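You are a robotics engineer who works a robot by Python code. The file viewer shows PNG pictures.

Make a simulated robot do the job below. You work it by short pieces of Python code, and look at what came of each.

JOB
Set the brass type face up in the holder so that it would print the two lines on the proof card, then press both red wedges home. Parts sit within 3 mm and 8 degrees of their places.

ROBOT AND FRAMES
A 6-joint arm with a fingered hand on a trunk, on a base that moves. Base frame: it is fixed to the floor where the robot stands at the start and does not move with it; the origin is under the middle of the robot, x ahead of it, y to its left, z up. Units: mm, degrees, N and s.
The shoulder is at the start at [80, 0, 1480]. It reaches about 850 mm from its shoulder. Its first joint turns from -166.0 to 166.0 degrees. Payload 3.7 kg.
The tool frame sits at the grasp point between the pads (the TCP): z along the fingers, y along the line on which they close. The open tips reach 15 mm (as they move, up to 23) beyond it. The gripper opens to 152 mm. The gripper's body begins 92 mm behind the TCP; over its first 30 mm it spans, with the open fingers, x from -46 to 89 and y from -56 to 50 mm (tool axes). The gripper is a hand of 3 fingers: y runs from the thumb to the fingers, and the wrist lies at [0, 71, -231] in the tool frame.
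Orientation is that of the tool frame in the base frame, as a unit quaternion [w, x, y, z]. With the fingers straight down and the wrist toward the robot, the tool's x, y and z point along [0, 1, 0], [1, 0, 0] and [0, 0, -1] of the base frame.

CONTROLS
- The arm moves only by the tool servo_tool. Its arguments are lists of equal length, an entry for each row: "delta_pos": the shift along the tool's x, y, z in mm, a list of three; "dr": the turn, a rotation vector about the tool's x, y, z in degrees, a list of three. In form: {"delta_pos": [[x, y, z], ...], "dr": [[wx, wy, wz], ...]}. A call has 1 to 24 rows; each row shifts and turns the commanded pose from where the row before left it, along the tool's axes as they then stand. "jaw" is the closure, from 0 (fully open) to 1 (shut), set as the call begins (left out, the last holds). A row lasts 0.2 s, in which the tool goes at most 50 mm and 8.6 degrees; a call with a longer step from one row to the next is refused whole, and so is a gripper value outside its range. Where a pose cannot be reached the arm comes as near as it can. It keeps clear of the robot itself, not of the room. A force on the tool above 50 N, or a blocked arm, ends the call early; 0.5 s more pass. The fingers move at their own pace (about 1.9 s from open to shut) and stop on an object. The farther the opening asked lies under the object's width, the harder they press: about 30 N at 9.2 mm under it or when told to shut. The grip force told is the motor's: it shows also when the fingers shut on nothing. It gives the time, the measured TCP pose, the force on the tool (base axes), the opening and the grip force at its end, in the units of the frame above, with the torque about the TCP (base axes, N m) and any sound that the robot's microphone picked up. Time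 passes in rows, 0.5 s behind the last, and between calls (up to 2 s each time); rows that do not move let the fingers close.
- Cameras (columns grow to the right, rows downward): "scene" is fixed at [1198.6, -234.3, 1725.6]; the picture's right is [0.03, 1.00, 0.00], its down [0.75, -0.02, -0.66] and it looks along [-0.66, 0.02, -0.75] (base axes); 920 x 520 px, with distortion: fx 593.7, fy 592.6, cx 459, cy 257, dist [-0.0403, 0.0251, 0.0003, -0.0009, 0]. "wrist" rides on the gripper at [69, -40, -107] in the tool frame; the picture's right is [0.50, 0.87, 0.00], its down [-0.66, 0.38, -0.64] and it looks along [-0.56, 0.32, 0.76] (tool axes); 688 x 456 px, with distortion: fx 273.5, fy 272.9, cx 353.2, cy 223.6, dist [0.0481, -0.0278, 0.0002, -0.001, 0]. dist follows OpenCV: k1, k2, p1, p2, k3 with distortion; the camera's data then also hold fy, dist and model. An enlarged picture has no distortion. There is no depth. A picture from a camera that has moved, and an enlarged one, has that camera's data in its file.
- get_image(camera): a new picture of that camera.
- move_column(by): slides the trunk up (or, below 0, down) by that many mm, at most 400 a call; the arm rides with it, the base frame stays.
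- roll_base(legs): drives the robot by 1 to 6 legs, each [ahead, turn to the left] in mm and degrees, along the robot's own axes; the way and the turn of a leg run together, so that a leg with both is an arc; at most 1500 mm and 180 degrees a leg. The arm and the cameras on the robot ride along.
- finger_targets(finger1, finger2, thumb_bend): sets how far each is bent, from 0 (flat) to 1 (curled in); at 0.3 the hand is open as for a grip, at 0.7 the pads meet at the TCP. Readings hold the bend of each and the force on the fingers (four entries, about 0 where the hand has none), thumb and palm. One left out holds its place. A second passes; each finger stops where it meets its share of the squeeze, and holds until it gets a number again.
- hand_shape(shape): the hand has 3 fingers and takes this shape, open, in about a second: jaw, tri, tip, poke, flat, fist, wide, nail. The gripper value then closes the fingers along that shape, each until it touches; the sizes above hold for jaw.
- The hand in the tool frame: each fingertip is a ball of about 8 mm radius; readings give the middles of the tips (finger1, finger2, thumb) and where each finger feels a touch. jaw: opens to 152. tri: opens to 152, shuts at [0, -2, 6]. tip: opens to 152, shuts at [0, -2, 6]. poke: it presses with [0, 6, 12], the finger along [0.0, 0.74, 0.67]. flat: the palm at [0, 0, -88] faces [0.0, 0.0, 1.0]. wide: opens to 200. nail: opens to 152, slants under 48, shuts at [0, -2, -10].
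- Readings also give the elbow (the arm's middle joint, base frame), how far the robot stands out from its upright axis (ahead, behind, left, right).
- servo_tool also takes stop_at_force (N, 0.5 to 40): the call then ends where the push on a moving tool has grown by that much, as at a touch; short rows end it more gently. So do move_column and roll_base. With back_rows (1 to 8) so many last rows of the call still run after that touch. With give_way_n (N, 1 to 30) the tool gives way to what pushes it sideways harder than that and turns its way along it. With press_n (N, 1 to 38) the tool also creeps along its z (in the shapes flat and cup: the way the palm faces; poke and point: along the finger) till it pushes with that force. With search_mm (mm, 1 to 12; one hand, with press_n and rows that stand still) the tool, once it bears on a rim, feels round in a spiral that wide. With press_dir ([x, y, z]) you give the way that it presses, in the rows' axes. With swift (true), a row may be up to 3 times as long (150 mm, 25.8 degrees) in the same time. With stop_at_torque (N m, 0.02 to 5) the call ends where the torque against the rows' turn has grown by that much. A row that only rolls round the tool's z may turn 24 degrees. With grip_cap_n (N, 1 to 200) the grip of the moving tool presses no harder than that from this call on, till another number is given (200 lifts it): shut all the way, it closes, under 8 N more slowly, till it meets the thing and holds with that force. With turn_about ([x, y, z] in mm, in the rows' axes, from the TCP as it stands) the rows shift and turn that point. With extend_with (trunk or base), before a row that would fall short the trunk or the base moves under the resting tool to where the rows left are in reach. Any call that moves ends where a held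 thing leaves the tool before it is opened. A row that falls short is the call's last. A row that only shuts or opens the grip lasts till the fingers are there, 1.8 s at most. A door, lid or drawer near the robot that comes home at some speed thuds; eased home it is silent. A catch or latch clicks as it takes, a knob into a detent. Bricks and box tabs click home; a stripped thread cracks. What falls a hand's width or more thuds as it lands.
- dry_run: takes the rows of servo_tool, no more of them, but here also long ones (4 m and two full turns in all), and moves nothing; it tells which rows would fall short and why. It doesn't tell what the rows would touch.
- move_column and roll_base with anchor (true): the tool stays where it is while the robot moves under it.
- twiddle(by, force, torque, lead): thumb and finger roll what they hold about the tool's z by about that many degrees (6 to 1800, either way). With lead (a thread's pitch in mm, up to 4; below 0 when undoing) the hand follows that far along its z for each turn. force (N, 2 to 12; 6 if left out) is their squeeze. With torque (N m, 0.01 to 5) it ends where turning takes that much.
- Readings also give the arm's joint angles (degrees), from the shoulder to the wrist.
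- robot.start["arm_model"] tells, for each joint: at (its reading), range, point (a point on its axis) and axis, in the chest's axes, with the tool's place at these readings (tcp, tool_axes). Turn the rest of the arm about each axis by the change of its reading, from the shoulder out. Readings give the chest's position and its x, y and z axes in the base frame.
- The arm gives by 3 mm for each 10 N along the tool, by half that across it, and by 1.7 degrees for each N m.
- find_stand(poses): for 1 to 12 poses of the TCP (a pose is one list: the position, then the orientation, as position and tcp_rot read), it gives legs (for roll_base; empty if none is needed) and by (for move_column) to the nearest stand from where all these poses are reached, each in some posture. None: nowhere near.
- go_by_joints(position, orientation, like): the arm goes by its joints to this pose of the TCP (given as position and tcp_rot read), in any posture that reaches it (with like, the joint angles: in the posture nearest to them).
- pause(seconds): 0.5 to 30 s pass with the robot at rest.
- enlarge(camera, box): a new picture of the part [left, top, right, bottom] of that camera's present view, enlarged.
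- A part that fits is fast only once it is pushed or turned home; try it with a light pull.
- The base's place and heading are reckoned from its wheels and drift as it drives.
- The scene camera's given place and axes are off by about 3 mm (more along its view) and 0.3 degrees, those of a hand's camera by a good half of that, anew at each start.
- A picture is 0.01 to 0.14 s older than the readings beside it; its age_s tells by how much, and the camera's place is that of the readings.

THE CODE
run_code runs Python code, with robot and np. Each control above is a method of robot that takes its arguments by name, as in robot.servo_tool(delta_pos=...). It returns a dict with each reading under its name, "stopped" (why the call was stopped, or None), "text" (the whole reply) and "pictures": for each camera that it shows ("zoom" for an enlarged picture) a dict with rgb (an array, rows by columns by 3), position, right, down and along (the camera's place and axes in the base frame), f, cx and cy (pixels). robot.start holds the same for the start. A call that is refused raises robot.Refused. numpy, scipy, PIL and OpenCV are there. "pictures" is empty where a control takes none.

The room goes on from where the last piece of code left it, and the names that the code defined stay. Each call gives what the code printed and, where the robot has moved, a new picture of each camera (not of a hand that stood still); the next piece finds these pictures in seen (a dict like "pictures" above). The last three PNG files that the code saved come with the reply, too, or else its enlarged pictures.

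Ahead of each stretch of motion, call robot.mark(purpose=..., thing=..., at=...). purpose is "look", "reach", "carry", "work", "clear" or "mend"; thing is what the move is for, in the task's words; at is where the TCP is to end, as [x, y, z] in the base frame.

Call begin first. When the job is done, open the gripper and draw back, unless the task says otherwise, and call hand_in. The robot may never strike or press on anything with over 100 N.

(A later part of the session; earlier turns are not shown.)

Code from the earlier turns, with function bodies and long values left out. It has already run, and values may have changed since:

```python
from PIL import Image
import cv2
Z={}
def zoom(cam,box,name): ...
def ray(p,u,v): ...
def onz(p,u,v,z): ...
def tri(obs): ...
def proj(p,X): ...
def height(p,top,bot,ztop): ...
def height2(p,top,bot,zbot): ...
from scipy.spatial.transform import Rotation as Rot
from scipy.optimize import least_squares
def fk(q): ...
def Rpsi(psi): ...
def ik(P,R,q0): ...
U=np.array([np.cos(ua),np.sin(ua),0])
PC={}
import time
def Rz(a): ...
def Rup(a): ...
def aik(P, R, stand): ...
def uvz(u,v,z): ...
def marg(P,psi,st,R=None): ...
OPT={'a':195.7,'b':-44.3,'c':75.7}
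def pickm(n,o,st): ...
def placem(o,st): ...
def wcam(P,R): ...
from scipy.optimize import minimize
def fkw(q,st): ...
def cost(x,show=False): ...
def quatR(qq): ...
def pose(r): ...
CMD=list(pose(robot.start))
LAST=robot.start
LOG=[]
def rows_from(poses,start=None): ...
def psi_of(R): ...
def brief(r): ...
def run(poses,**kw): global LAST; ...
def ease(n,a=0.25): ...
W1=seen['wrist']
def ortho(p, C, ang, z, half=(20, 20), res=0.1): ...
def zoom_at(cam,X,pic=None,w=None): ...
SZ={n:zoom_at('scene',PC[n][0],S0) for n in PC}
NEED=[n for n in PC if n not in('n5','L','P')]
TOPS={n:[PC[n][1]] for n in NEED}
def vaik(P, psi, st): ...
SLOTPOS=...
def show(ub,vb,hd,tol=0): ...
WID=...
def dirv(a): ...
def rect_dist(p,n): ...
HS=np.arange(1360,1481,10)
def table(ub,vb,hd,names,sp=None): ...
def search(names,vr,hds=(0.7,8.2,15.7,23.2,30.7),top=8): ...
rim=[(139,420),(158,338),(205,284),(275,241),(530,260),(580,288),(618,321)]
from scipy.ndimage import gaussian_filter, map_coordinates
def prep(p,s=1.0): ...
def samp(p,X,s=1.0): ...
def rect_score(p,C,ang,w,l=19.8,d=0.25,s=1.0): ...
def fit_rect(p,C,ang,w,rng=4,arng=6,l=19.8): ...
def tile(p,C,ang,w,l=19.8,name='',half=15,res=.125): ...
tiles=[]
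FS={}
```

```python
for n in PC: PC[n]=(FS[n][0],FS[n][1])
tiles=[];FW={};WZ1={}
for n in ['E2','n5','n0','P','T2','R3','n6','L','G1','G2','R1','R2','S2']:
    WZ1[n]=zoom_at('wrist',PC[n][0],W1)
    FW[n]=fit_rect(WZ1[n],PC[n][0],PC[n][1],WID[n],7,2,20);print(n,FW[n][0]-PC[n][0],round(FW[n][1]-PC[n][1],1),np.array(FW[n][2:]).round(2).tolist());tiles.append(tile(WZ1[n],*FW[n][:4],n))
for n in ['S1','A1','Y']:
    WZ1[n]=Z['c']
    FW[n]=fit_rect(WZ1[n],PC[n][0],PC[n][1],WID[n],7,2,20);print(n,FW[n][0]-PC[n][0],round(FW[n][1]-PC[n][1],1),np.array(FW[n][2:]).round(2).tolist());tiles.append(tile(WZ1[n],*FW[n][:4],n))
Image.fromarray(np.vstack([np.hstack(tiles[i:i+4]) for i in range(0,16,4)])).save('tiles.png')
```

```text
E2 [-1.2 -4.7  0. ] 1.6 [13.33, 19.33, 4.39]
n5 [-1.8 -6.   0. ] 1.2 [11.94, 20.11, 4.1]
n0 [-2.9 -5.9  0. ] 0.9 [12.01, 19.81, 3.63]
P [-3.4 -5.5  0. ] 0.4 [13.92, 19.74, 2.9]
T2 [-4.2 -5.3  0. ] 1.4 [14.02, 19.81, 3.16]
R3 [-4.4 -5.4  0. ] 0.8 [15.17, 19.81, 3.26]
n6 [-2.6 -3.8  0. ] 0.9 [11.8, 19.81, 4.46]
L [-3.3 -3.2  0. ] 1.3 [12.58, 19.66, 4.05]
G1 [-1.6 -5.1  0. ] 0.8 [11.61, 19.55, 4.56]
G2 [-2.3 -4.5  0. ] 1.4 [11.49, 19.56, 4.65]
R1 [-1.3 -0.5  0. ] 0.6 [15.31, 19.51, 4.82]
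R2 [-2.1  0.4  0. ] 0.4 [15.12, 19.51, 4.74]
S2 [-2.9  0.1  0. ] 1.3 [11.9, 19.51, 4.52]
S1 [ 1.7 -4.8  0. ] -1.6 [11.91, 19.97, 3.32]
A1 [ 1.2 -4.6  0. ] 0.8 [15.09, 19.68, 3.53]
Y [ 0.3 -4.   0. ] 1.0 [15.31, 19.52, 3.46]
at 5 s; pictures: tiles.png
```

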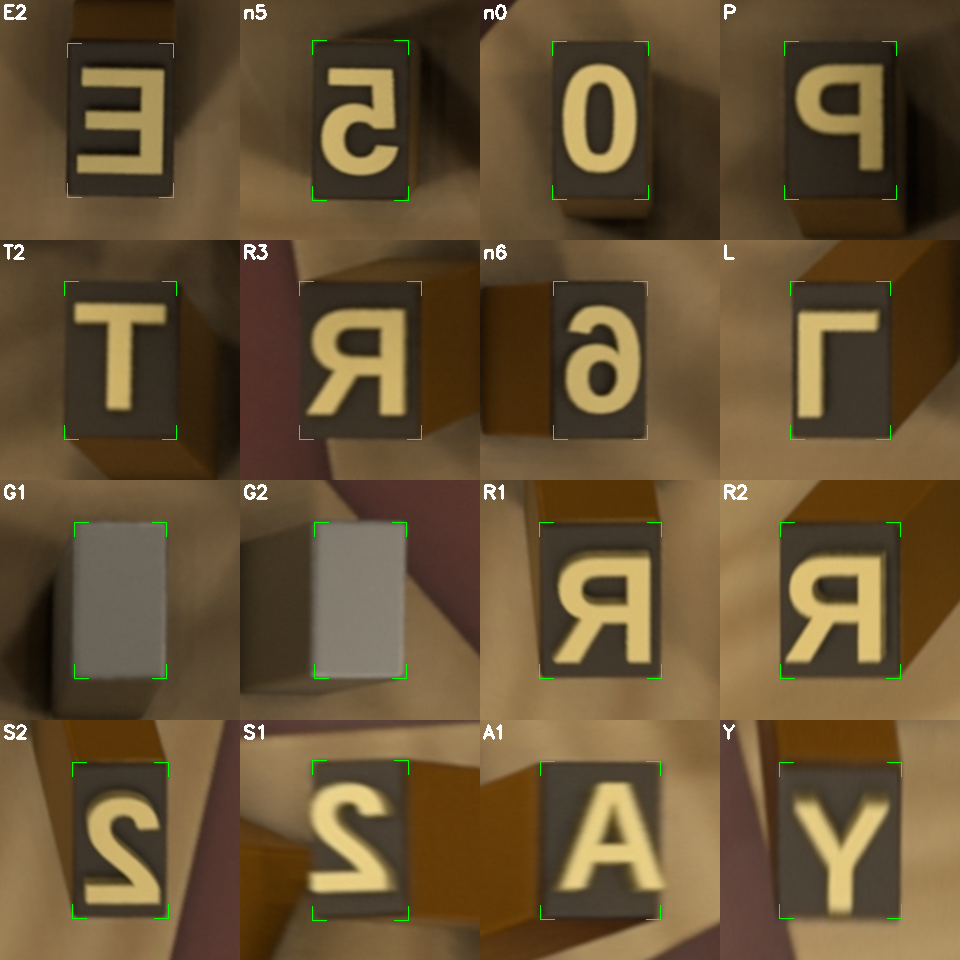

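```python
def adj(p,dt,dr,local=False):
    M=np.stack([p['right'],p['down'],p['along']],1);q=dict(p)
    if local: q['position']=np.array(p['position'])+M@dt;M=M@Rot.from_rotvec(np.radians(dr)).as_matrix()
    else: q['position']=np.array(p['position'])+dt;M=Rot.from_rotvec(np.radians(dr)).as_matrix()@M
    q['right'],q['down'],q['along']=M.T;return q
names=list(FW)
def resid(x):
    r=[x[0:3]/[3,3,4],x[3:6]/.3,x[6:9]/1.7,x[9:12]/.17,x[14:17]/.7,x[17:20]/.1,x[20:23]/.7,x[23:26]/.1]
    for n in names:
        z=x[13] if n[0]=='G' else x[12];k=20 if n in('S1','A1','Y') else 14
        a=onz(adj(SZ[n],x[0:3],x[3:6]),*proj(SZ[n],FS[n][0])[0],z)
        b=onz(adj(adj(WZ1[n],x[6:9],x[9:12],True),x[k:k+3],x[k+3:k+6]),*proj(WZ1[n],FW[n][0])[0],z)
        r.append((a-b)[:2]/.25)
    return np.concatenate(r)
x0=np.zeros(26);x0[12]=916;x0[13]=912
s=least_squares(resid,x0);cov=np.linalg.inv(s.jac.T@s.jac)
print(s.x.round(2).tolist());print(np.sqrt(np.diag(cov)).round(2).tolist());print(s.fun[-32:].round(1))
BA0=s.x.copy()
```

```text
[0.87, -3.24, -4.49, 0.2, 0.02, 0.48, 0.07, 0.21, -0.98, -0.05, -0.09, -0.07, 913.96, 911.37, 0.03, 0.07, 0.1, -0.03, -0.06, 0.01, -0.08, 0.11, 0.03, 0.02, -0.02, -0.0]
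[2.53, 2.15, 2.19, 0.09, 0.08, 0.12, 1.1, 1.28, 1.5, 0.12, 0.09, 0.11, 2.03, 2.04, 0.68, 0.69, 0.67, 0.08, 0.09, 0.09, 0.69, 0.69, 0.68, 0.1, 0.08, 0.09]
[-0.9  0.5 -0.5 -0.4  1.2 -0.6 -0.1 -0.4  0.7 -0.1 -0.4  0.9 -0.8 -0.2  0.3  0.3  0.7  0.2 -0.4  0.2 -0.1  0.1  0.1  0.1  0.2 -0.5 -0.1  0.1 -0.3
  0.3  0.3 -0.3]
at 5 s; pictures: none, as the robot has not moved
```

```python
ZT=914.;ZB=ZT-22;ZH=ZB+16
def sc(p): return adj(p,BA0[0:3],BA0[3:6])
for n in PC:
    z=ZT if n[0] not in 'GW' else (911.4 if n[0]=='G' else 910)
    PC[n]=(onz(sc(SZ[n]),*proj(SZ[n],FS[n][0])[0],z),FS[n][1]+.45)
Hc={n:onz(sc(Z[k]),u,v,ZH) for n,(k,u,v) in dict(c00=('h1',111,142),c01=('h1',480,50),c10=('h2',277,430),c11=('h2',690,310),
  s1a=('h1',204,165),s1b=('h1',272,149),s2a=('h1',361,126),s2b=('h1',427,110),s1c=('h2',322,308),s1d=('h2',396,288),s2c=('h2',453,181),s2d=('h2',523,162)).items()}
v=Hc['c10']+Hc['c11']-Hc['c00']-Hc['c01'];HA=np.degrees(np.arctan2(v[1],v[0]));U=dirv(HA);V=dirv(HA+90);print(HA)
for n in Hc: print(n,np.array([Hc[n]@U,Hc[n]@V]),end='; ')
OPT={'a':HA+180,'b':HA-60,'c':HA+60}
TOPS={n:[PC[n][1]] for n in NEED}
for n in ('N','n0','W1','G2'): TOPS[n].append(PC[n][1]+180)
TOPS['X']=[PC['X'][1]+180];TOPS['G1']=[PC['G1'][1]+180]
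U0=Hc['s1a']@U;VL={1:(Hc['s1a']+Hc['s1b'])@V/2,2:(Hc['s2a']+Hc['s2b'])@V/2}
LINES={1:'TAX_RETURN',2:'YEAR_2026'}
POOL={'T':['T1','T2'],'A':['A1','A2'],'X':['X'],'_':['G1','G2'],'R':['R1','R2','R3'],'E':['E1','E2'],'U':['U'],'N':['N'],'Y':['Y'],'2':['S1','S2'],'0':['n0'],'6':['n6'],'W':['W1','W2']}
def slot_u(l,i): return U0+sum(WID[POOL[c][0]] for c in LINES[l][:i])+7
import functools,heapq
@functools.lru_cache(None)
def ev(P,psi,sh):
    b=uvz(*sh,0)-[80,0,0];st=(b[0],b[1],0,1480)
    m=min(float(vaik(np.array([P[0],P[1],z]),np.array(psi),st)) for z in (P[2],P[2]+20))
    return m,aik([P[0],P[1],P[2]+30],Rpsi(psi),st)[0]
def mc(a,b): d=np.abs(a-b);return max(d[6]/60,d[0]/25,1.5)+.002*d.sum()
def plan(shs,qstart):
    pq=[(0,0,(0,0,0,frozenset(),None),qstart,[])];done=set();cnt=0
    while pq:
        c,_,s,q,path=heapq.heappop(pq)
        if s in done: continue
        done.add(s);i,j,k,used,last=s
        if len(used)==21: return c,path
        if k+1<len(shs): cnt+=1;heapq.heappush(pq,(c,cnt,(i,j,k+1,used,last),q,path+['MOVE']))
        fin=i>=10 and j>=9
        for l,ix in((1,i),(2,j)):
            N=len(LINES[l])
            if ix>N or (ix==N and not fin): continue
            ch=LINES[l][ix] if ix<N else 'W'
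            for n in POOL[ch]:
                if n in used: continue
                if n=='T2' and 'R3' not in used: continue
                for t in TOPS[n]:
                    for o in OPT:
                        m=PC[n][0]+9*dirv(t+90)
                        m1,q1=ev((round(m[0]),round(m[1]),916),round(OPT[o]+t+90-HA),shs[k]);p=uvz(slot_u(l,ix)+12,VL[l],921)
                        m2,q2=ev((round(p[0]),round(p[1]),921),round(OPT[o]),shs[k])
                        if min(m1,m2)<-2: continue
                        cc=c+mc(q,q1)+mc(q1,q2)+max(0,2-m1)*1.5+max(0,2-m2)*1.5;cnt+=1
                        heapq.heappush(pq,(cc,cnt,(i+(l==1),j+(l==2),k,used|{n},(l,o)),q2,path+[(n,l,o,round(t),round(m1),round(m2),round(q1[6]),round(q2[6]))]))
    return 1e9,None
res=[]
for R_ in [(u,v) for u in (215,235) for v in (-170,-150,-130,-110,-90,-70)]:
    for L_ in [(u,v) for u in (205,215,225,235) for v in (-360,-375,-390,-405,-420,-440)]:
        c,p=plan((R_,L_),np.array(LAST['joint angles']))
        if p: res.append((round(c,1),R_,L_,p))
res.sort(key=lambda r:r[0])
print()
for r in res[:12]:print(r[:3])
for x in res[0][3]:print(x)
```

```text
16.11090103650291
c00 [ 483.  -351.2]; c01 [ 482.6 -235.7]; c10 [ 692.3 -351.2]; c11 [ 691.9 -235.7]; s1a [ 499.1 -328.1]; s1b [ 499.4 -307.4]; s2a [ 499.1 -279.7]; s2b [ 499.3 -259.1]; s1c [ 662.7 -327.4]; s1d [ 662.9 -306.6]; s2c [ 636.9 -279.7]; s2d [ 637.  -259.3]; 
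Traceback (most recent call last):
  File "code25", line 59, in <module>
    for x in res[0][3]:print(x)
             ~~~^^^
IndexError: list index out of range
at 5 s; pictures: none, as the robot has not moved
```

```python
SL={'T1':(1,0),'A2':(1,1),'X':(1,2),'G2':(1,3),'R3':(1,4),'E2':(1,5),'T2':(1,6),'U':(1,7),'R1':(1,8),'N':(1,9),'W2':(1,10),'Y':(2,0),'E1':(2,1),'A1':(2,2),'R2':(2,3),'G1':(2,4),'S1':(2,5),'n0':(2,6),'S2':(2,7),'n6':(2,8),'W1':(2,9)}
def tab(sh):
    for n,(l,ix) in SL.items():
        out=[]
        for t in TOPS[n]:
            for o in OPT:
                m=PC[n][0]+9*dirv(t+90);m1,q1=ev((round(m[0]),round(m[1]),916),round(OPT[o]+t+90-HA),sh);p=uvz(slot_u(l,ix)+12,VL[l],921)
                m2,q2=ev((round(p[0]),round(p[1]),921),round(OPT[o]),sh)
                if min(m1,m2)>-12: out.append(f'{o}{"" if t==TOPS[n][0] else "f"} {m1:.0f}/{m2:.0f} q7 {q1[6]:.0f}>{q2[6]:.0f}')
        print(n,' | '.join(out))
tab((215,-140));print();tab((215,-390))
```

```text
T1 c 6/6 q7 93>-91
A2 c 13/7 q7 131>-90
X a 13/14 q7 103>146 | c 14/7 q7 -121>-88
G2 c 17/8 q7 153>-87 | af 6/15 q7 -125>147
R3 a 8/15 q7 -148>148
E2 b 14/-10 q7 -127>37 | c 15/9 q7 102>-84
T2 a 23/16 q7 118>150 | c 2/10 q7 -95>-83
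U a 18/17 q7 152>150
R1 b 18/-7 q7 -152>36
N a 8/18 q7 -162>152 | cf 14/15 q7 122>-77
W2 c 13/5 q7 119>-75
Y 
E1 a -12/13 q7 102>152
A1 
R2 
G1 a 13/14 q7 -77>155 | c -9/3 q7 37>-81
S1 a -2/13 q7 111>156
n0 a -0/13 q7 69>157 | b -6/-9 q7 -56>45 | c -1/5 q7 -171>-79 | af 17/13 q7 -109>157 | bf 17/-9 q7 118>45
S2 
n6 b 13/-5 q7 -73>44 | c 14/7 q7 156>-77
W1 

T1 b 18/-5 q7 -103>78
A2 a -5/6 q7 63>-163 | b -5/-5 q7 -64>78
X a 13/5 q7 148>-164
G2 
R3 
E2 a -9/3 q7 23>-166 | b 17/-1 q7 -94>74 | c 17/-10 q7 134>-54
T2 
U a 0/2 q7 -169>-167 | b 4/1 q7 68>72 | c -1/-7 q7 -52>-53
R1 b 19/3 q7 -123>70 | c 22/-4 q7 102>-52
N a 15/2 q7 -118>-168 | b 15/5 q7 110>69 | af -8/2 q7 63>-168 | bf -6/5 q7 -67>69 | cf -8/-1 q7 177>-51
W2 a -5/1 q7 44>-168 | b 7/8 q7 -77>67 | c 12/2 q7 158>-49
Y a 24/13 q7 -92>-152 | b 21/0 q7 131>85
E1 a 18/13 q7 141>-154 | b -4/1 q7 28>84
A1 b 16/1 q7 -113>83
R2 b 1/2 q7 168>82
G1 b 1/2 q7 -169>80
S1 a 14/12 q7 144>-157 | c 8/-11 q7 -89>-47
n0 c 19/-10 q7 -134>-46 | bf 23/4 q7 140>78
S2 b 17/5 q7 -121>77 | c -11/-8 q7 88>-46
n6 c 4/-5 q7 -166>-45
W1 b -1/8 q7 -110>75 | af 0/10 q7 169>-160
at 5 s; pictures: none, as the robot has not moved
```

```python
HH=(1480,1440,1400,1320)
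@functools.lru_cache(None)
def ev(P,psi,sh,h=1480):
    b=uvz(*sh,0)-[80,0,0];st=(b[0],b[1],0,h)
    m=float(vaik(np.array([[P[0],P[1],P[2]],[P[0],P[1],P[2]+20]]),np.array([psi,psi]),st).min())
    return m,(aik([P[0],P[1],P[2]+30],Rpsi(psi),st)[0] if m>-3 else None)
def mc(a,b): d=np.abs(a-b);return max(d[6]/60,d[0]/25,1.5)+.002*d.sum()
PK={(n,t,o):(tuple(int(round(x)) for x in (PC[n][0]+9*dirv(t+90))[:2])+(916,),round(OPT[o]+t+90-HA)) for n in NEED for t in TOPS[n] for o in OPT}
PL={(l,ix):tuple(int(round(x)) for x in uvz(slot_u(l,ix)+12,VL[l],921)) for l in (1,2) for ix in range(len(LINES[l])+1)}
def plan(shs,qstart,maxc=230):
    for n in NEED:
        if not any(ev(*PK[n,t,o],sh,h)[0]>-1 for t in TOPS[n] for o in OPT for sh in shs for h in HH): return 1e9,None
    pq=[(0,0,0,(0,0,0,frozenset(),None,1480),qstart,[])];done=set();cnt=0
    while pq:
        _,_,c,s,q,path=heapq.heappop(pq)
        if s in done: continue
        done.add(s);i,j,k,used,last,h=s
        if len(used)==21: return c,path
        if k+1<len(shs): cnt+=1;heapq.heappush(pq,(c-4*len(used),cnt,c,(i,j,k+1,used,last,h),q,path+['MOVE']))
        fin=i>=10 and j>=9
        for l,ix in((1,i),(2,j)):
            N=len(LINES[l])
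            if ix>N or (ix==N and not fin): continue
            ch=LINES[l][ix] if ix<N else 'W'
            for n in POOL[ch]:
                if n in used: continue
                if n=='T2' and 'R3' not in used: continue
                for t in TOPS[n]:
                    for o in OPT:
                        best={}
                        for h1 in HH:
                            m1,q1=ev(*PK[n,t,o],shs[k],h1)
                            if m1<-1: continue
                            for h2 in {h1,1480}:
                                m2,q2=ev(PL[l,ix],round(OPT[o]),shs[k],h2)
                                if m2<-1: continue
                                cc=c+mc(q,q1)+mc(q1,q2)+max(0,3-m1)*1.2+max(0,3-m2)*1.2+3*(h1!=h)+3*(h1!=h2)
                                if h2 not in best or cc<best[h2][0]: best[h2]=(cc,h1,m1,m2,q1,q2)
                        for h2,(cc,h1,m1,m2,q1,q2) in best.items():
                            cnt+=1;heapq.heappush(pq,(cc-4*len(used)-4,cnt,cc,(i+(l==1),j+(l==2),k,used|{n},(l,o),h2),q2,path+[(n,l,o,round(t),h1,h2,round(m1),round(m2),round(q1[6]),round(q2[6]))]))
    return 1e9,None
res=[];t0=time.time()
for R_ in [(215,v) for v in (-170,-140,-110)]:
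    for L_ in [(u,v) for u in (215,232) for v in (-390,-420,-450)]:
        for shs in ((R_,L_),(L_,R_)):
            c,p=plan(shs,np.array(LAST['joint angles']))
            if p: res.append((round(c,1),shs,p))
        if time.time()-t0>100: break
res.sort(key=lambda r:r[0]);print(time.time()-t0)
for r in res[:14]:print(r[:2])
for x in res[0][2]:print(x)
```

```text
45.821768045425415
(np.float64(138.1), ((215, -170), (232, -420)))
(np.float64(138.3), ((215, -140), (232, -420)))
(np.float64(139.3), ((215, -110), (232, -420)))
(np.float64(146.5), ((215, -170), (215, -450)))
(np.float64(147.0), ((215, -140), (215, -450)))
(np.float64(147.6), ((215, -110), (215, -450)))
(np.float64(148.0), ((215, -140), (215, -390)))
(np.float64(148.4), ((215, -110), (215, -390)))
(np.float64(148.7), ((215, -170), (215, -390)))
(np.float64(149.2), ((215, -140), (232, -390)))
(np.float64(150.1), ((215, -170), (232, -390)))
(np.float64(150.7), ((215, -110), (232, -390)))
('T1', 1, 'c', 146, 1480, 1480, 10, 3, 98, -88)
('A2', 1, 'c', 80, 1480, 1480, 13, 3, 136, -87)
('X', 1, 'c', 353, 1480, 1480, 14, 4, -115, -86)
('G1', 1, 'a', 186, 1480, 1480, 12, 14, -73, 152)
('R3', 1, 'a', -84, 1480, 1480, 2, 14, -143, 152)
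('E1', 1, 'a', -54, 1480, 1480, 6, 15, 109, 153)
('T2', 1, 'a', -12, 1480, 1480, 19, 16, 121, 154)
MOVE
('Y', 2, 'b', -179, 1480, 1480, 18, 3, 135, 89)
('E2', 2, 'b', 116, 1480, 1480, 15, 4, -90, 88)
('A1', 2, 'b', 78, 1480, 1480, 15, 4, -111, 87)
('R2', 2, 'a', 168, 1440, 1440, 5, 6, -65, -153)
('G2', 2, 'a', 244, 1320, 1480, 11, 14, -109, -151)
('S2', 2, 'b', 119, 1480, 1480, 27, 5, -120, 84)
('n0', 2, 'b', 238, 1480, 1480, 18, 6, 144, 83)
('S1', 2, 'a', -75, 1480, 1480, 13, 15, 147, -153)
('U', 1, 'a', -87, 1480, 1480, 5, 8, -164, -161)
('R1', 1, 'b', 115, 1480, 1480, 18, 4, -120, 75)
('N', 1, 'b', -85, 1480, 1480, 16, 5, 114, 74)
('n6', 2, 'a', 61, 1400, 1480, 7, 16, 75, -154)
('W1', 1, 'b', 96, 1480, 1480, 17, 7, -111, 72)
('W2', 2, 'b', 111, 1480, 1480, 7, 9, -72, 79)
at 5 s; pictures: none, as the robot has not moved
```

```python
shp=uvz(209,-138,0)
for h in np.arange(-20,-34,-.1):
    c=shp-80*dirv(h)
    if np.degrees(np.arctan2(c[1],c[0]))*2>=h: break
ch=np.hypot(c[0],c[1]);arc=ch*np.radians(h/2)/np.sin(np.radians(h/2));print(h,c,c@U,arc)
tab((209,-138))
robot.mark(purpose='reach',thing='brass type T',at=(c+Rz(np.radians(h))@CMD[0]).round().tolist())
r=robot.roll_base(legs=[[float(arc),float(h)]]);LAST=r;LOG.append(r);print(r['text'])
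```

```text
-26.40000000000009 [167.4 -39.    0. ] 150.02809709090292 173.4448013275932
T1 c 6/7 q7 93>-91
A2 c 13/7 q7 131>-90
X a 13/14 q7 103>146 | c 14/8 q7 -122>-88
G2 c 18/8 q7 152>-87 | af 2/15 q7 -124>147
R3 a 4/15 q7 -148>148
Traceback (most recent call last):
  File "code28", line 7, in <module>
    tab((209,-138))
    ~~~^^^^^^^^^^^^
  File "code26", line 10, in tab
    if min(m1,m2)>-12: out.append(f'{o}{"" if t==TOPS[n][0] else "f"} {m1:.0f}/{m2:.0f} q7 {q1[6]:.0f}>{q2[6]:.0f}')
                                                                                                        ~~^^^
TypeError: 'NoneType' object is not subscriptable
at 5 s; pictures: none, as the robot has not moved
```

```python
robot.mark(purpose='reach',thing='brass type T',at=(c+Rz(np.radians(h))@CMD[0]).round().tolist())
r=robot.roll_base(legs=[[float(arc),float(h)]]);LAST=r;LOG.append(r);print(r['text'])
```

```text
time: 7.3
position: [776.3, -208.1, 1159.6]
tcp_rot: [-0.077, 0.151, 0.985, -0.045]
force: [0.3, 0.7, -1.1]
wrist_torque: [-0.04, 0.03, 0.0]
gripper_width: 151.8
finger_force: 0.1
shape: jaw
bend: [0.3, 0.3, 0.3]
finger forces: [0.1, 0.1, 0.1, 0.0, 0.0, 0.0]
fingertips: [[72.9, 41.8, 6.0], [-73.0, 42.2, 5.6], [0.1, -83.9, 5.2]]
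joint angles: [-22.9, 67.5, 0.0, 29.8, -46.7, -110.0, -91.8]
elbow: [568.5, -105.8, 1379.8]
trunk travel left (down, up): [-840.0, 0.0]
robot x, y, heading: [172.0, -37.9, -27.4]
stands out: [692.0, 268.0, 304.0, 304.0]
chest position: [173.0, -42.1, 1479.0]
chest axes: [[0.8878, -0.4602, -0.0019], [0.4602, 0.8878, 0.0005], [0.0015, -0.0013, 1.0]]
at 7 s; pictures: scene, wrist
```

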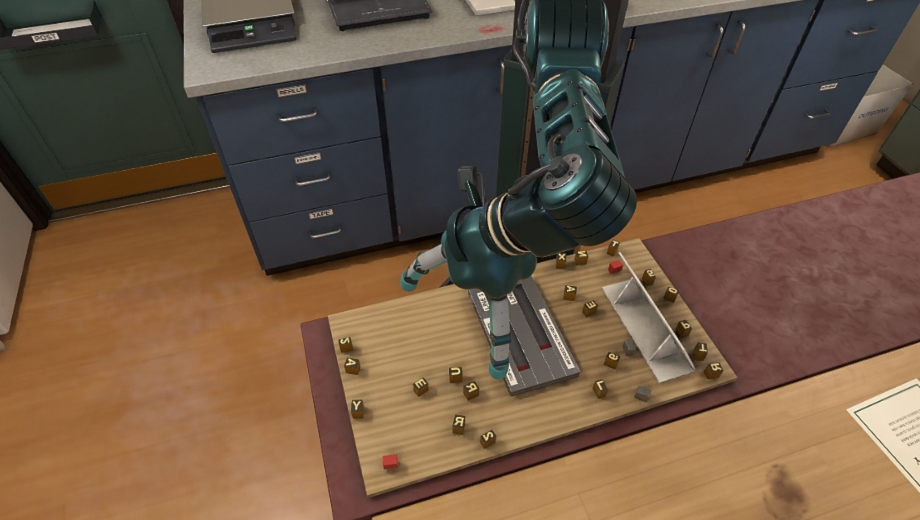

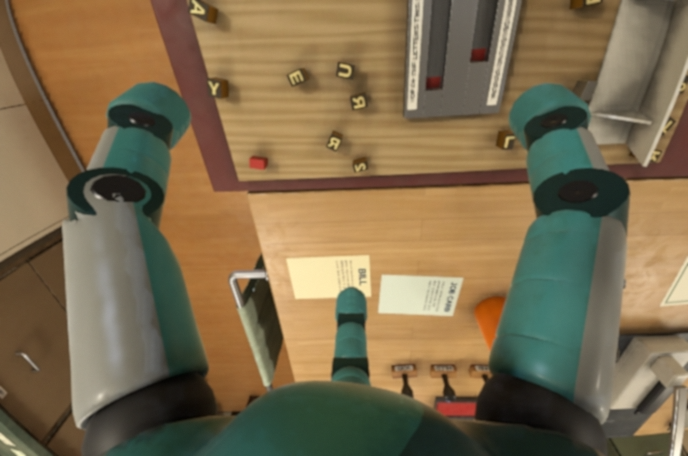

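```python
W2_=seen['wrist']
def wc(p): return adj(p,BA0[6:9],BA0[9:12],True)
def zoom_w(X,pic,w=None): return wc(zoom_at('wrist',X,pic,w))
def register(names,pic,rng=7,show=True):
    out={};tiles=[]
    for n in names:
        C,a=toodo(*PC[n]);z=zoom_w(C,pic);f=fit_rect(z,C,a,WID[n],rng,2,20);out[n]=(z,f);print(n,f[0]-C,round(f[1]-a,1),np.array(f[2:]).round(2).tolist());tiles.append(tile(z,*f[:4],n))
    while len(tiles)%4: tiles.append(tiles[0]*0)
    Image.fromarray(np.vstack([np.hstack(tiles[i:i+4]) for i in range(0,len(tiles),4)])).save('tiles.png');return out
ODO=[0.,np.zeros(3)]   # world -> reckoned frame: turn about (600,-150), shift
PIV=np.array([600,-150,0.])
def toodo(P,a=0): return Rz(np.radians(ODO[0]))@(np.array(P)-PIV)+PIV+ODO[1],a+ODO[0]
REG2=register(['Y','E1','U','R1','R2','S2','L','W1'],W2_)
def solve_odo(reg):
    def f(x):
        return np.concatenate([((Rz(np.radians(x[0]))@(PC[n][0]-PIV)+PIV+[x[1],x[2],0])-onz(z,*proj(z,ft[0])[0],PC[n][0][2]+x[3]))[:2] for n,(z,ft) in reg.items()])
    s=least_squares(f,np.zeros(4),loss='soft_l1',f_scale=.4);print(s.x.round(2).tolist(),s.fun);return s.x
x=solve_odo(REG2)
Pm,Rm=pose(LAST);print(Rm.T@(W2_['position']-Pm))
```

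```text
Y [-1.1 -6.   0. ] 0.2 [15.57, 19.97, 3.94]
E1 [-0.3 -5.5  0. ] -0.4 [13.58, 19.89, 4.84]
U [ 0.  -5.5  0. ] 0.5 [14.93, 19.9, 4.04]
R1 [ 0.  -5.7  0. ] 0.6 [15.36, 19.78, 4.15]
R2 [-0.3 -6.   0. ] -0.3 [15.4, 19.79, 4.62]
S2 [ 0.1 -6.   0. ] 0.5 [11.99, 19.92, 4.47]
L [ 1.2 -5.9  0. ] 0.8 [12.61, 19.87, 3.71]
W1 [ 1.3 -6.6  0. ] -0.3 [13.65, 19.7, 4.22]
[-0.33, 0.36, -4.79, 0.09] [ 0.2  0.1 -0.1 -0.2 -0.1 -0.   0.  -0.   0.3 -0.1  0.1 -0.2 -0.   0.2 -1.8  0.3]
[  68.3  -38.7 -106.1]
at 7 s; pictures: tiles.png
```

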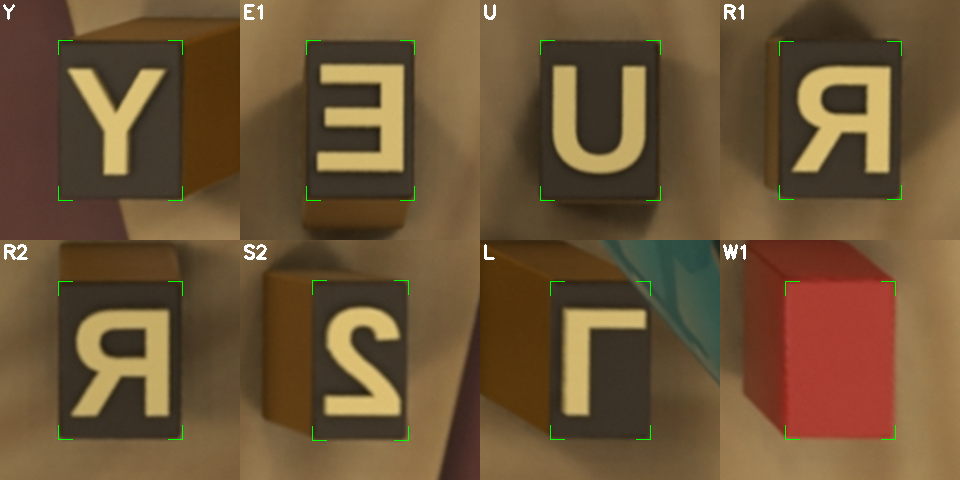

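```python
ODO[0]=-0.33;ODO[1]=np.array([.36,-4.79,0])
for n in('W1','W2'): PC[n]=(onz(sc(SZ[n]),*proj(SZ[n],FS[n][0])[0],912),PC[n][1])
def stand_of(r): c=r['chest position'];return (c[0],c[1],r['robot x, y, heading'][2],c[2])
ST=stand_of(LAST);print(ST,fkw(LAST['joint angles'],ST)[0]-pose(LAST)[0])
def toworld(P): return (np.array(P)-PIV-ODO[1])@Rz(np.radians(ODO[0]))+PIV
cb=[onz(sc(Z['b']),568,336,ZB),onz(sc(Z['b']),501,207,979.5),onz(sc(Z['a']),116,104,979.5)];print([np.array([c@U,c@V,c[2]]) for c in cb])
print([np.array([c@U,c@V]) for c in (onz(sc(Z['b']),356,403,ZB+3),onz(sc(Z['a']),12,313,ZB+3),onz(sc(Z['b']),291,273,ZB+3),onz(sc(Z['a']),86,413,ZB+3))])
for z in (945,950,955,960): c=onz(sc(Z['b']),418,119,z);print(z,c@U,c@V)
```

```text
(173.0, -42.1, -27.4, 1479.0) [0.8 0.5 0.5]
[array([739.1, -52.9, 892. ]), array([ 739. , -102.3,  979.5]), array([ 537.4, -103.1,  979.5])]
[array([ 741.3, -119.5]), array([ 541.1, -120.2]), array([ 700.8, -116. ]), array([ 581.3, -116.3])]
945 692.4172074942783 -87.30616317328499
950 694.955681964862 -90.35830086855199
955 697.4941564354457 -93.41043856381904
960 700.0326309060295 -96.46257625908605
at 7 s; pictures: none, as the robot has not moved
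```

```python
from scipy.spatial import cKDTree
def grid(o,a,b,d=3):
    o,a,b=map(np.array,(o,a,b));s=np.linspace(0,1,int(np.linalg.norm(a)/d)+2);t=np.linspace(0,1,int(np.linalg.norm(b)/d)+2)
    return (o+s[:,None,None]*a+t[None,:,None]*b).reshape(-1,3)
CARD=[grid(uvz(537,-53,892),203*U,-50*V+[0,0,88]),grid(uvz(537,-56,891),203*U,-50*V+[0,0,88]),grid(uvz(541,-120,895),200*U,65*V)]
for u in (581,701):
    for f in np.linspace(0,1,22): a=uvz(u,-116+19*f,895+66*f);b=uvz(u,-57-40*f,895+66*f);CARD.append(grid(a,b-a,U*.1))
CARD=np.vstack(CARD)
HOLD=grid(uvz(483,-351,ZH),210*U,116*V)
PLACED={}
def box_pts(m,t,w,h=22):
    a=dirv(t)*20;b=dirv(t+90)*w;o=m-a/2-b/2;dn=np.array([0,0,-h])
    return np.vstack([grid(o,a,b,2),grid(o,a,dn,2),grid(o,b,dn,2),grid(o+a,b,dn,2),grid(o+b,a,dn,2)])
def obstacles(skip=(),holder=True):
    pts=[CARD]+([HOLD] if holder else []);lab=['card']*len(CARD)+(['holder']*len(HOLD) if holder else [])
    for n in PC:
        if n in skip: continue
        b=box_pts(*(PLACED.get(n) or PC[n]),WID[n]);pts.append(b);lab+=[n]*len(b)
    return cKDTree(np.vstack(pts)),lab
def finger_chain(t): return [(t,8,9),(t+2,-14,11),(t+24,-45,13),(42,-92,14)]
def hand_pts(t,held=None):
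    P=[];
    for al,ti in zip((30,150,270),t if np.ndim(t) else (t,t,t)):
        ch=np.array(finger_chain(ti),float)
        for a,b in zip(ch[:-1],ch[1:]):
            for f in np.linspace(0,1,7): r,z,rad=a+(b-a)*f;P.append([r*np.cos(np.radians(al)),r*np.sin(np.radians(al)),z,rad])
    P+=[[0,0,-135,58],[69,-40,-112,22]]
    if held is not None: P+=[[held[0],held[1],z,13] for z in (10,16)]
    return np.array(P)
def clearance(path,t,held=None,skip=(),holder=True):
    tree,lab=obstacles(skip,holder);hp=hand_pts(t,held);out=[]
    for P,R in path:
        X=toworld(P+hp[:,:3]@R.T);d,i=tree.query(X);d=d-hp[:,3];k=d.argmin();out.append((round(float(d[k])),lab[i[k]]))
    return out
def qof(P,R):
    q=aik(P,R,ST)[0];return q
def qlift(q,dz):
    # raise the wrist point by dz, tool as upright as the wrist's limit allows
    P,R=fkw(q,ST);n=qof(P+[0,0,dz],R);n[5]=max(n[5],min(-111.5,q[5]));return n
def sm(x): x=np.clip(x,0,1);return x*x*(3-2*x)
def trap(x,a=.25):
    t=np.linspace(0,1,201);v=np.minimum(1,np.minimum(t,1-t)/a);s=np.r_[0,np.cumsum((v[1:]+v[:-1])/2)];return np.interp(x,t,s/s[-1])
def travel(Pb,Rb,up=0,down=0,bump=0,wmax=8.3,vmax=46,start=None,lead=None):
    Pa,Ra=start or CMD;qa=qof(Pa,Ra);qb=qof(Pb,Rb);q1=qlift(qa,up);q2=qlift(qb,down)
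    n1=0 if up==0 else (2.5 if up<=30 else 3.5);n3=0 if down==0 else 3.
    l1=n1*.6 if lead is None else lead;l3=n3*.5
    for w in (wmax,10,12,14,16,19):
      for n in range(4,25):
        n2=n-l1-l3
        if n2<2: continue
        path=[];qq=[]
        for k in range(1,n+1):
            f1=sm(k/n1) if n1 else 1;f2=trap((k-l1)/n2,min(.3,2.5/n2));f3=1-sm((n-k)/n3) if n3 else 0
            q=qa+(q1-qa)*f1+(q2-q1)*f2+(qb-q2)*f3
            if bump:
                P,R=fkw(q,ST);m=qof(P+[0,0,bump*np.sin(np.pi*f2)],R);q[1],q[3]=m[1],m[3]
            qq.append(q);path.append(fkw(q,ST))
        path[-1]=(np.array(Pb,float),Rb)
        dp,dr=rows_from(path,(Pa,Ra))
        if np.linalg.norm(dp,axis=1).max()<=vmax and np.linalg.norm(dr,axis=1).max()<=w: return path,w>8.5,np.array(qq)
    raise Exception('no timing')
def info(path,sw,qq,t,held=None,skip=()):
    print('rows',len(path),'swift',sw,'maxtilt',round(max(np.degrees(np.arccos(-R[2,2].clip(-1,1))) for P,R in path)),'q6min',qq[:,5].min().round(1),'q7',qq[0,6].round(),qq[-1,6].round(),'q4min',qq[:,3].min().round())
    print(' '.join(f'{d}{l[:2]}' if d<25 else '.' for d,l in clearance(path,t,held,skip)))
    dp,dr=rows_from(path);print(robot.dry_run(delta_pos=dp,dr=dr)['text'].split('\n')[0])
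CMD[0],CMD[1]=pose(LAST)
def pick_pose(C,top,o,off=8.5,dz=0):
    return np.array(C)+off*dirv(top+90)+[0,0,dz],Rpsi(OPT[o]+top+90-HA)
C,a=toodo(*PC['T1']);Ph,Rh=pick_pose(C,a,'c',8.5,42)
print(Ph,qof(Ph,Rh))
path,sw,qq=travel(Ph,Rh,0,15,bump=0);info(path,sw,qq,30);print(np.array([p for p,_ in path]).round().tolist())
```

```text
[464.   58.7 956. ] [ -43.8   -5.5    0.   114.2   42.5 -110.2   95.3]
rows 22 swift True maxtilt 34 q6min -111.5 q7 -90.0 95.0 q4min 31.0
. . . . . . . . . . . . . 14ca -6ca -11ca -8ca -9ca 15ca . . 23ca
every row is in reach
[[780.0, -203.0, 1153.0], [789.0, -189.0, 1137.0], [802.0, -166.0, 1113.0], [812.0, -144.0, 1092.0], [819.0, -122.0, 1074.0], [821.0, -102.0, 1058.0], [819.0, -84.0, 1044.0], [812.0, -67.0, 1032.0], [801.0, -52.0, 1020.0], [785.0, -38.0, 1009.0], [766.0, -26.0, 999.0], [742.0, -14.0, 990.0], [714.0, -3.0, 981.0], [683.0, 8.0, 973.0], [648.0, 19.0, 967.0], [610.0, 30.0, 963.0], [569.0, 40.0, 962.0], [525.0, 50.0, 964.0], [489.0, 57.0, 968.0], [469.0, 60.0, 967.0], [465.0, 59.0, 960.0], [464.0, 59.0, 956.0]]
at 7 s; pictures: scene, wrist
```

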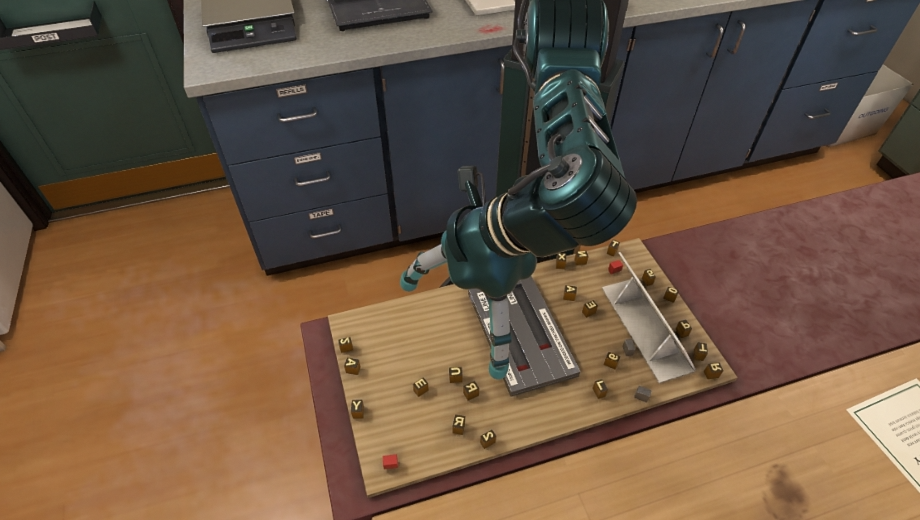

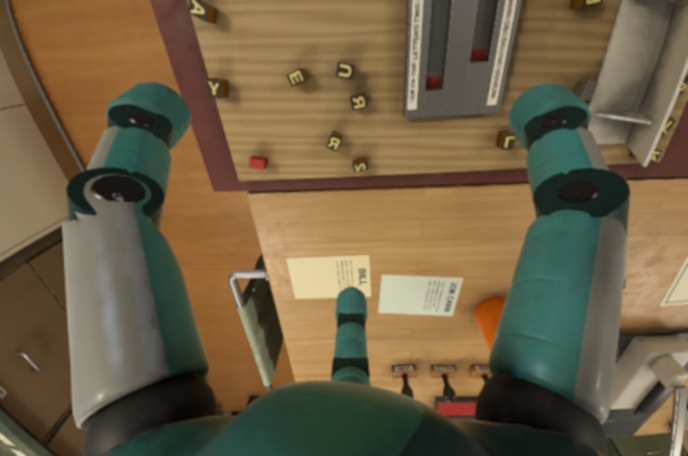

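```python
def travel(Pb,Rb,up=0,down=0,bump=0,side=0,wmax=8.3,vmax=46,start=None,lead=None,n0=4):
    Pa,Ra=start or CMD;qa=qof(Pa,Ra);qb=qof(Pb,Rb);q1=qlift(qa,up);q2=qlift(qb,down)
    n1=0 if up==0 else (2.5 if up<=30 else 3.5);n3=0 if down==0 else 3.
    l1=n1*.6 if lead is None else lead;l3=n3*.5
    ang=max(np.abs(qb-qa)[6]*.8,np.degrees(Rot.from_matrix(Ra.T@Rb).magnitude()))
    for w in (wmax,10,12,14,16,19,22):
      for n in range(max(n0,int(ang/w+l1+l3)),25):
        n2=n-l1-l3
        if n2<2: continue
        path=[];qq=[]
        for k in range(1,n+1):
            f1=sm(k/n1) if n1 else 1;f2=trap((k-l1)/n2,min(.3,2.5/n2));f3=1-sm((n-k)/n3) if n3 else 0
            q=qa+(q1-qa)*f1+(q2-q1)*f2+(qb-q2)*f3;b=np.sin(np.pi*f2)
            if bump:
                P,R=fkw(q,ST);m=qof(P+[0,0,bump*b],R);q[1],q[3]=m[1],m[3]
            q[0]+=side*b
            qq.append(q);path.append(fkw(q,ST))
        path[-1]=(np.array(Pb,float),Rb)
        dp,dr=rows_from(path,(Pa,Ra))
        if np.linalg.norm(dp,axis=1).max()<=vmax and np.linalg.norm(dr,axis=1).max()<=w: return path,w>8.5,np.array(qq)
    raise Exception('no timing')
def auto(Pb,Rb,t,held=None,skip=(),need=14,ends=(3,3),**kw):
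    best=None
    for bump,side in sorted([(b,s) for b in (0,12,25,40,60,85) for s in (0,5,10,16,23)],key=lambda x:x[0]+x[1]*3.1):
        path,sw,qq=travel(Pb,Rb,bump=bump,side=side,**kw)
        cl=clearance(path,t,held,skip);m=min([d-(8 if l=='card' else 0) for d,l in cl[ends[0]:len(cl)-ends[1]]]+[99])
        if best is None or m>best[0]: best=(m,bump,side,path,sw,qq)
        if m>=need: break
    print('bump,side',best[1:3],'clear',best[0]);return best[3:]
path,sw,qq=auto(Ph,Rh,30,up=0,down=15,need=20);info(path,sw,qq,30)
if min(d for d,l in clearance(path,30))>=20:
    robot.mark(purpose='reach',thing='brass type T',at=(Ph-[0,0,51]).round().tolist())
    r=run(path,swift=sw,jaw=0.76,grip_cap_n=15);print(r['text'])
```

```text
Traceback (most recent call last):
  File "code33", line 31, in <module>
    path,sw,qq=auto(Ph,Rh,30,up=0,down=15,need=20);info(path,sw,qq,30)
               ~~~~^^^^^^^^^^^^^^^^^^^^^^^^^^^^^^^
  File "code33", line 26, in auto
    path,sw,qq=travel(Pb,Rb,bump=bump,side=side,**kw)
               ~~~~~~^^^^^^^^^^^^^^^^^^^^^^^^^^^^^^^^
  File "code33", line 22, in travel
    raise Exception('no timing')
Exception: no timing
at 7 s; pictures: none, as the robot has not moved
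```

```python
def auto(Pb,Rb,t,held=None,skip=(),need=14,ends=(3,3),**kw):
    best=None
    for bump,side in sorted([(b,s) for b in (0,12,25,40,60,85) for s in (0,5,10,16,23)],key=lambda x:x[0]+x[1]*3.1):
        try: path,sw,qq=travel(Pb,Rb,bump=bump,side=side,**kw)
        except Exception: continue
        cl=clearance(path,t,held,skip);m=min([d-(8 if l=='card' else 0) for d,l in cl[ends[0]:len(cl)-ends[1]]]+[99])
        if best is None or m>best[0]: best=(m,bump,side,path,sw,qq)
        if m>=need: break
    print('bump,side',best[1:3],'clear',best[0]);return best[3:]
path,sw,qq=auto(Ph,Rh,30,up=0,down=15,need=16,vmax=55);info(path,sw,qq,30)
if min(d for d,l in clearance(path,30))>=20:
    robot.mark(purpose='reach',thing='brass type T',at=(Ph-[0,0,51]).round().tolist())
    r=run(path,swift=True,jaw=0.76,grip_cap_n=15);print(r['text'])
```

```text
bump,side (40, 16) clear -12
rows 24 swift True maxtilt 42 q6min -111.5 q7 -90.0 95.0 q4min 31.0
. . . . . . . . . . . . . . . . . 23ca -4ca 1ca 13ca . . 23ca
every row is in reach
at 7 s; pictures: scene, wrist
```

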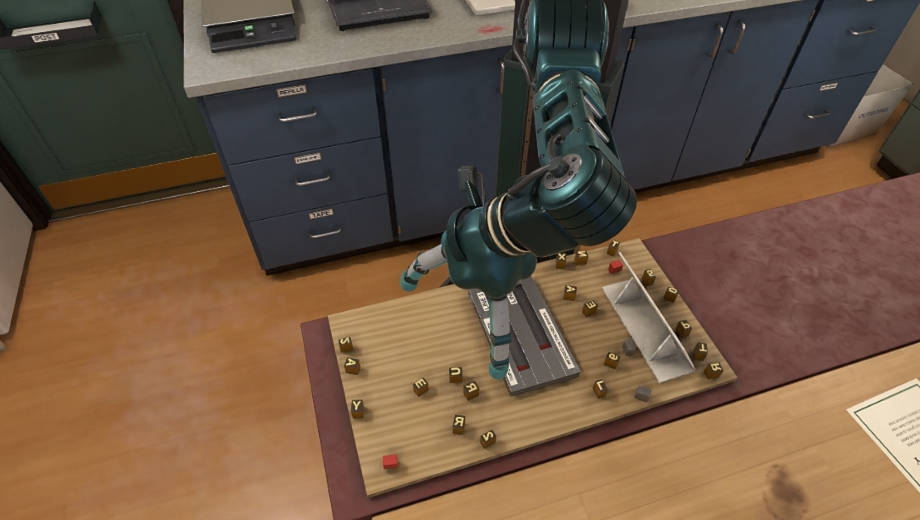

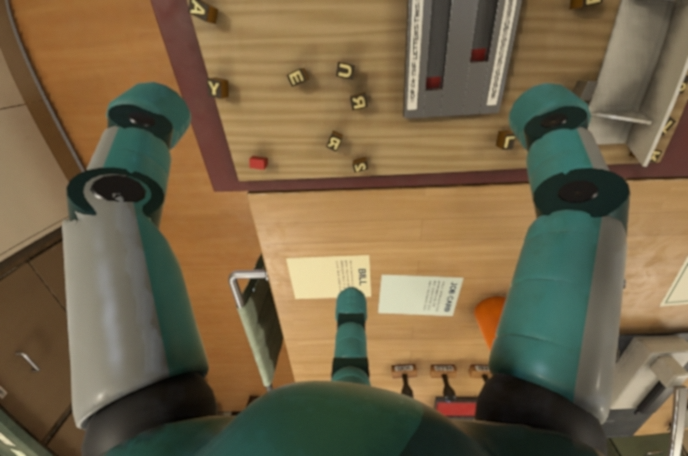

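```python
def travel(Pb,Rb,up=0,down=0,bump=0,side=0,wmax=8.3,vmax=46,start=None,lead=None,n0=4):
    Pa,Ra=start or CMD;qa=qof(Pa,Ra);qb=qof(Pb,Rb);q1=qlift(qa,up);q2=qlift(qb,down)
    n1=0 if up==0 else (2.5 if up<=30 else 3.5);n3=0 if down==0 else 3.
    l1=n1*.6 if lead is None else lead;l3=n3*.5
    ang=max(np.abs(qb-qa)[6]*.8,np.degrees(Rot.from_matrix(Ra.T@Rb).magnitude()))
    left=qb[0]<qa[0]
    for w in (wmax,10,12,14,16,19,22):
      for n in range(max(n0,int(ang/w+l1+l3)),25):
        n2=n-l1-l3
        if n2<2: continue
        path=[];qq=[]
        for k in range(1,n+1):
            x=(k-l1)/n2;a=min(.3,2.5/n2)
            f1=sm(k/n1) if n1 else 1;f3=1-sm((n-k)/n3) if n3 else 0
            fs=trap((x-side)/(1-side),.35 if side else a) if left else trap(x/(1-side),.35 if side else a)
            so=side*.4;fo=trap(x/(1-so),a) if left else trap((x-so)/(1-so),a)
            f2=np.full(7,fo);f2[0]=fs
            q=qa+(q1-qa)*f1+(q2-q1)*f2+(qb-q2)*f3;b=np.sin(np.pi*trap(x,a))
            if bump:
                P,R=fkw(q,ST);m=qof(P+[0,0,bump*b],R);q[1],q[3]=m[1],m[3]
            qq.append(q);path.append(fkw(q,ST))
        path[-1]=(np.array(Pb,float),Rb)
        dp,dr=rows_from(path,(Pa,Ra))
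        if np.linalg.norm(dp,axis=1).max()<=vmax and np.linalg.norm(dr,axis=1).max()<=w: return path,w>8.5 or vmax>49,np.array(qq)
    raise Exception('no timing')
def auto(Pb,Rb,t,held=None,skip=(),need=14,ends=(3,3),**kw):
    best=None
    for bump,side in sorted([(b,s) for b in (0,12,25,40,60,85) for s in (0,.2,.35,.5,.6)],key=lambda x:x[0]+x[1]*70):
        try: path,sw,qq=travel(Pb,Rb,bump=bump,side=side,**kw)
        except Exception: continue
        cl=clearance(path,t,held,skip);m=min([d-(8 if l=='card' else 0) for d,l in cl[ends[0]:len(cl)-ends[1]]]+[99])
        if best is None or m>best[0]: best=(m,bump,side,path,sw,qq)
        if m>=need: break
    print('bump,side',best[1:3],'clear',best[0]);return best[3:]
path,sw,qq=auto(Ph,Rh,30,up=0,down=15,need=14,vmax=65);info(path,sw,qq,30);print(np.array([p for p,_ in path]).round().tolist())
if min(d for d,l in clearance(path,30))>=20:
    robot.mark(purpose='reach',thing='brass type T',at=(Ph-[0,0,51]).round().tolist())
    r=run(path,swift=sw,jaw=0.76,grip_cap_n=15);print(r['text'])
```

```text
bump,side (0, 0.6) clear 15
rows 22 swift True maxtilt 34 q6min -111.5 q7 -88.0 95.0 q4min 31.0
. . . . . . . . . . . . . . . . . 23ca . . . 23ca
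every row is in reach
[[781.0, -204.0, 1149.0], [795.0, -190.0, 1122.0], [807.0, -176.0, 1093.0], [815.0, -163.0, 1069.0], [815.0, -153.0, 1050.0], [809.0, -145.0, 1033.0], [795.0, -139.0, 1018.0], [775.0, -132.0, 1004.0], [748.0, -124.0, 991.0], [715.0, -115.0, 980.0], [676.0, -102.0, 970.0], [633.0, -86.0, 964.0], [586.0, -64.0, 962.0], [536.0, -34.0, 965.0], [502.0, -8.0, 970.0], [492.0, 11.0, 971.0], [485.0, 28.0, 971.0], [477.0, 44.0, 971.0], [471.0, 55.0, 971.0], [467.0, 60.0, 967.0], [465.0, 59.0, 960.0], [464.0, 59.0, 956.0]]
t 12.0 P [462.8  59.4 957.5] err [-1.2  0.7  1.5] rot err [-0.09, -0.14, 0.14] psi -64.0 F [-0.2, -0.2, -0.3] w 36.5 g 0.1 q [-44.0, -5.4, 0.0, 114.2, 42.3, -110.3, 95.3] stop None
time: 12.0
position: [462.8, 59.4, 957.5]
tcp_rot: [0.001, 0.974, 0.225, 0.001]
force: [-0.2, -0.2, -0.3]
wrist_torque: [-0.02, 0.0, -0.02]
gripper_width: 36.5
finger_force: 0.1
shape: jaw
bend: [0.6, 0.6, 0.61]
finger forces: [0.1, 0.1, 0.0, 0.0, 0.0, 0.1]
fingertips: [[23.5, 12.5, 6.0], [-23.2, 13.3, 6.4], [-0.7, -26.9, 6.2]]
joint angles: [-44.0, -5.4, 0.0, 114.2, 42.3, -110.3, 95.3]
elbow: [245.1, -77.7, 1136.5]
joints allow a turn about the tool's z of: [70.0, 0.0]
trunk travel left (down, up): [-840.0, 0.0]
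robot x, y, heading: [172.0, -37.9, -27.4]
stands out: [330.0, 268.0, 333.0, 304.0]
chest position: [171.8, -41.1, 1479.7]
chest axes: [[0.8877, -0.4604, 0.0001], [0.4604, 0.8877, 0.0], [-0.0001, 0.0, 1.0]]
at 12 s; pictures: scene, wrist
```

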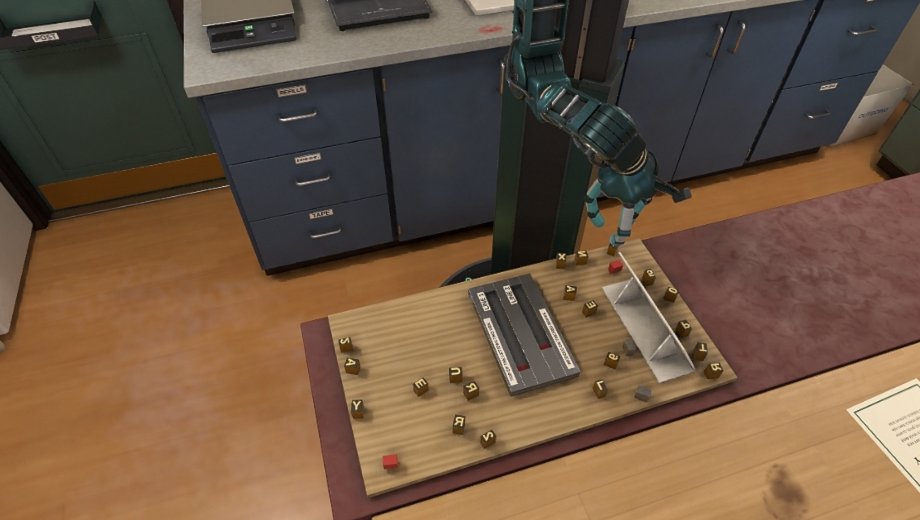

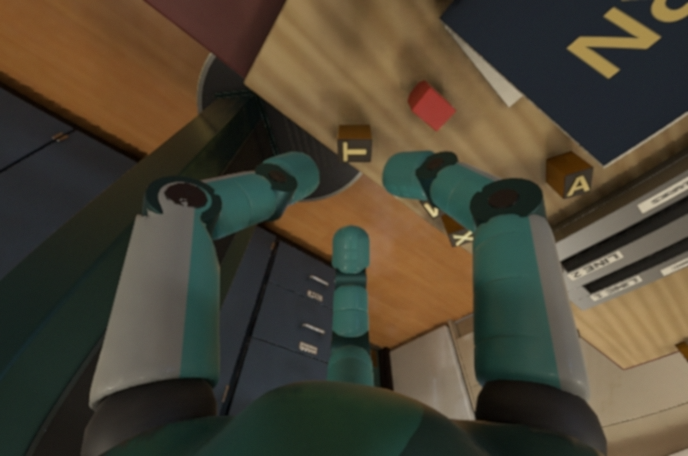

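```python
W3=seen['wrist'];Pm,Rm=pose(LAST);print(Rm.T@(W3['position']-Pm),Rm.T@np.stack([W3['right'],W3['down'],W3['along']],1)*1000)
REG3=register(['T1','W2','A2'],W3,5)
x=solve_odo(REG3)
zoom('wrist',[250,110,455,290],'tips')
zoom('scene',[560,160,713,270],'hand')
tips=np.array(LAST['fingertips']);wp=wc(Z['tips'])
im=Z['tips']['rgb'].copy()
for t in tips:
    X=Pm+Rm@t;u,v=proj(wp,X)[0];d=np.linalg.norm(X-wp['position']);cv2.circle(im,(int(u),int(v)),int(8*wp['f']/d),(255,0,0),1)
Image.fromarray(im).save('tips.png')
```

```text
[  69.8  -40.3 -104.7] [[ 500.3 -660.9 -559.6]
 [ 866.   382.7  322.1]
 [   1.3 -645.6  763.6]]
T1 [0.2 1.8 0. ] 0.4 [14.34, 19.98, 5.69]
W2 [0.7 1.4 0. ] -0.0 [13.99, 19.73, 5.25]
A2 [-0.3  2.1  0. ] 0.0 [15.38, 19.58, 5.2]
[-0.48, 0.13, -3.77, -0.82] [ 0.3 -0.1 -0.4  0.2  0.  -0.1]
tips 2.52 times; it has an f, cx and cy of its own 689.1 345.3 284.9 (452, 688, 3)
hand 4.66 times; it has an f, cx and cy of its own 2765.0 -372.3 456.5 (518, 920, 3)
at 12 s; pictures: tiles.png, hand.png, tips.png
```

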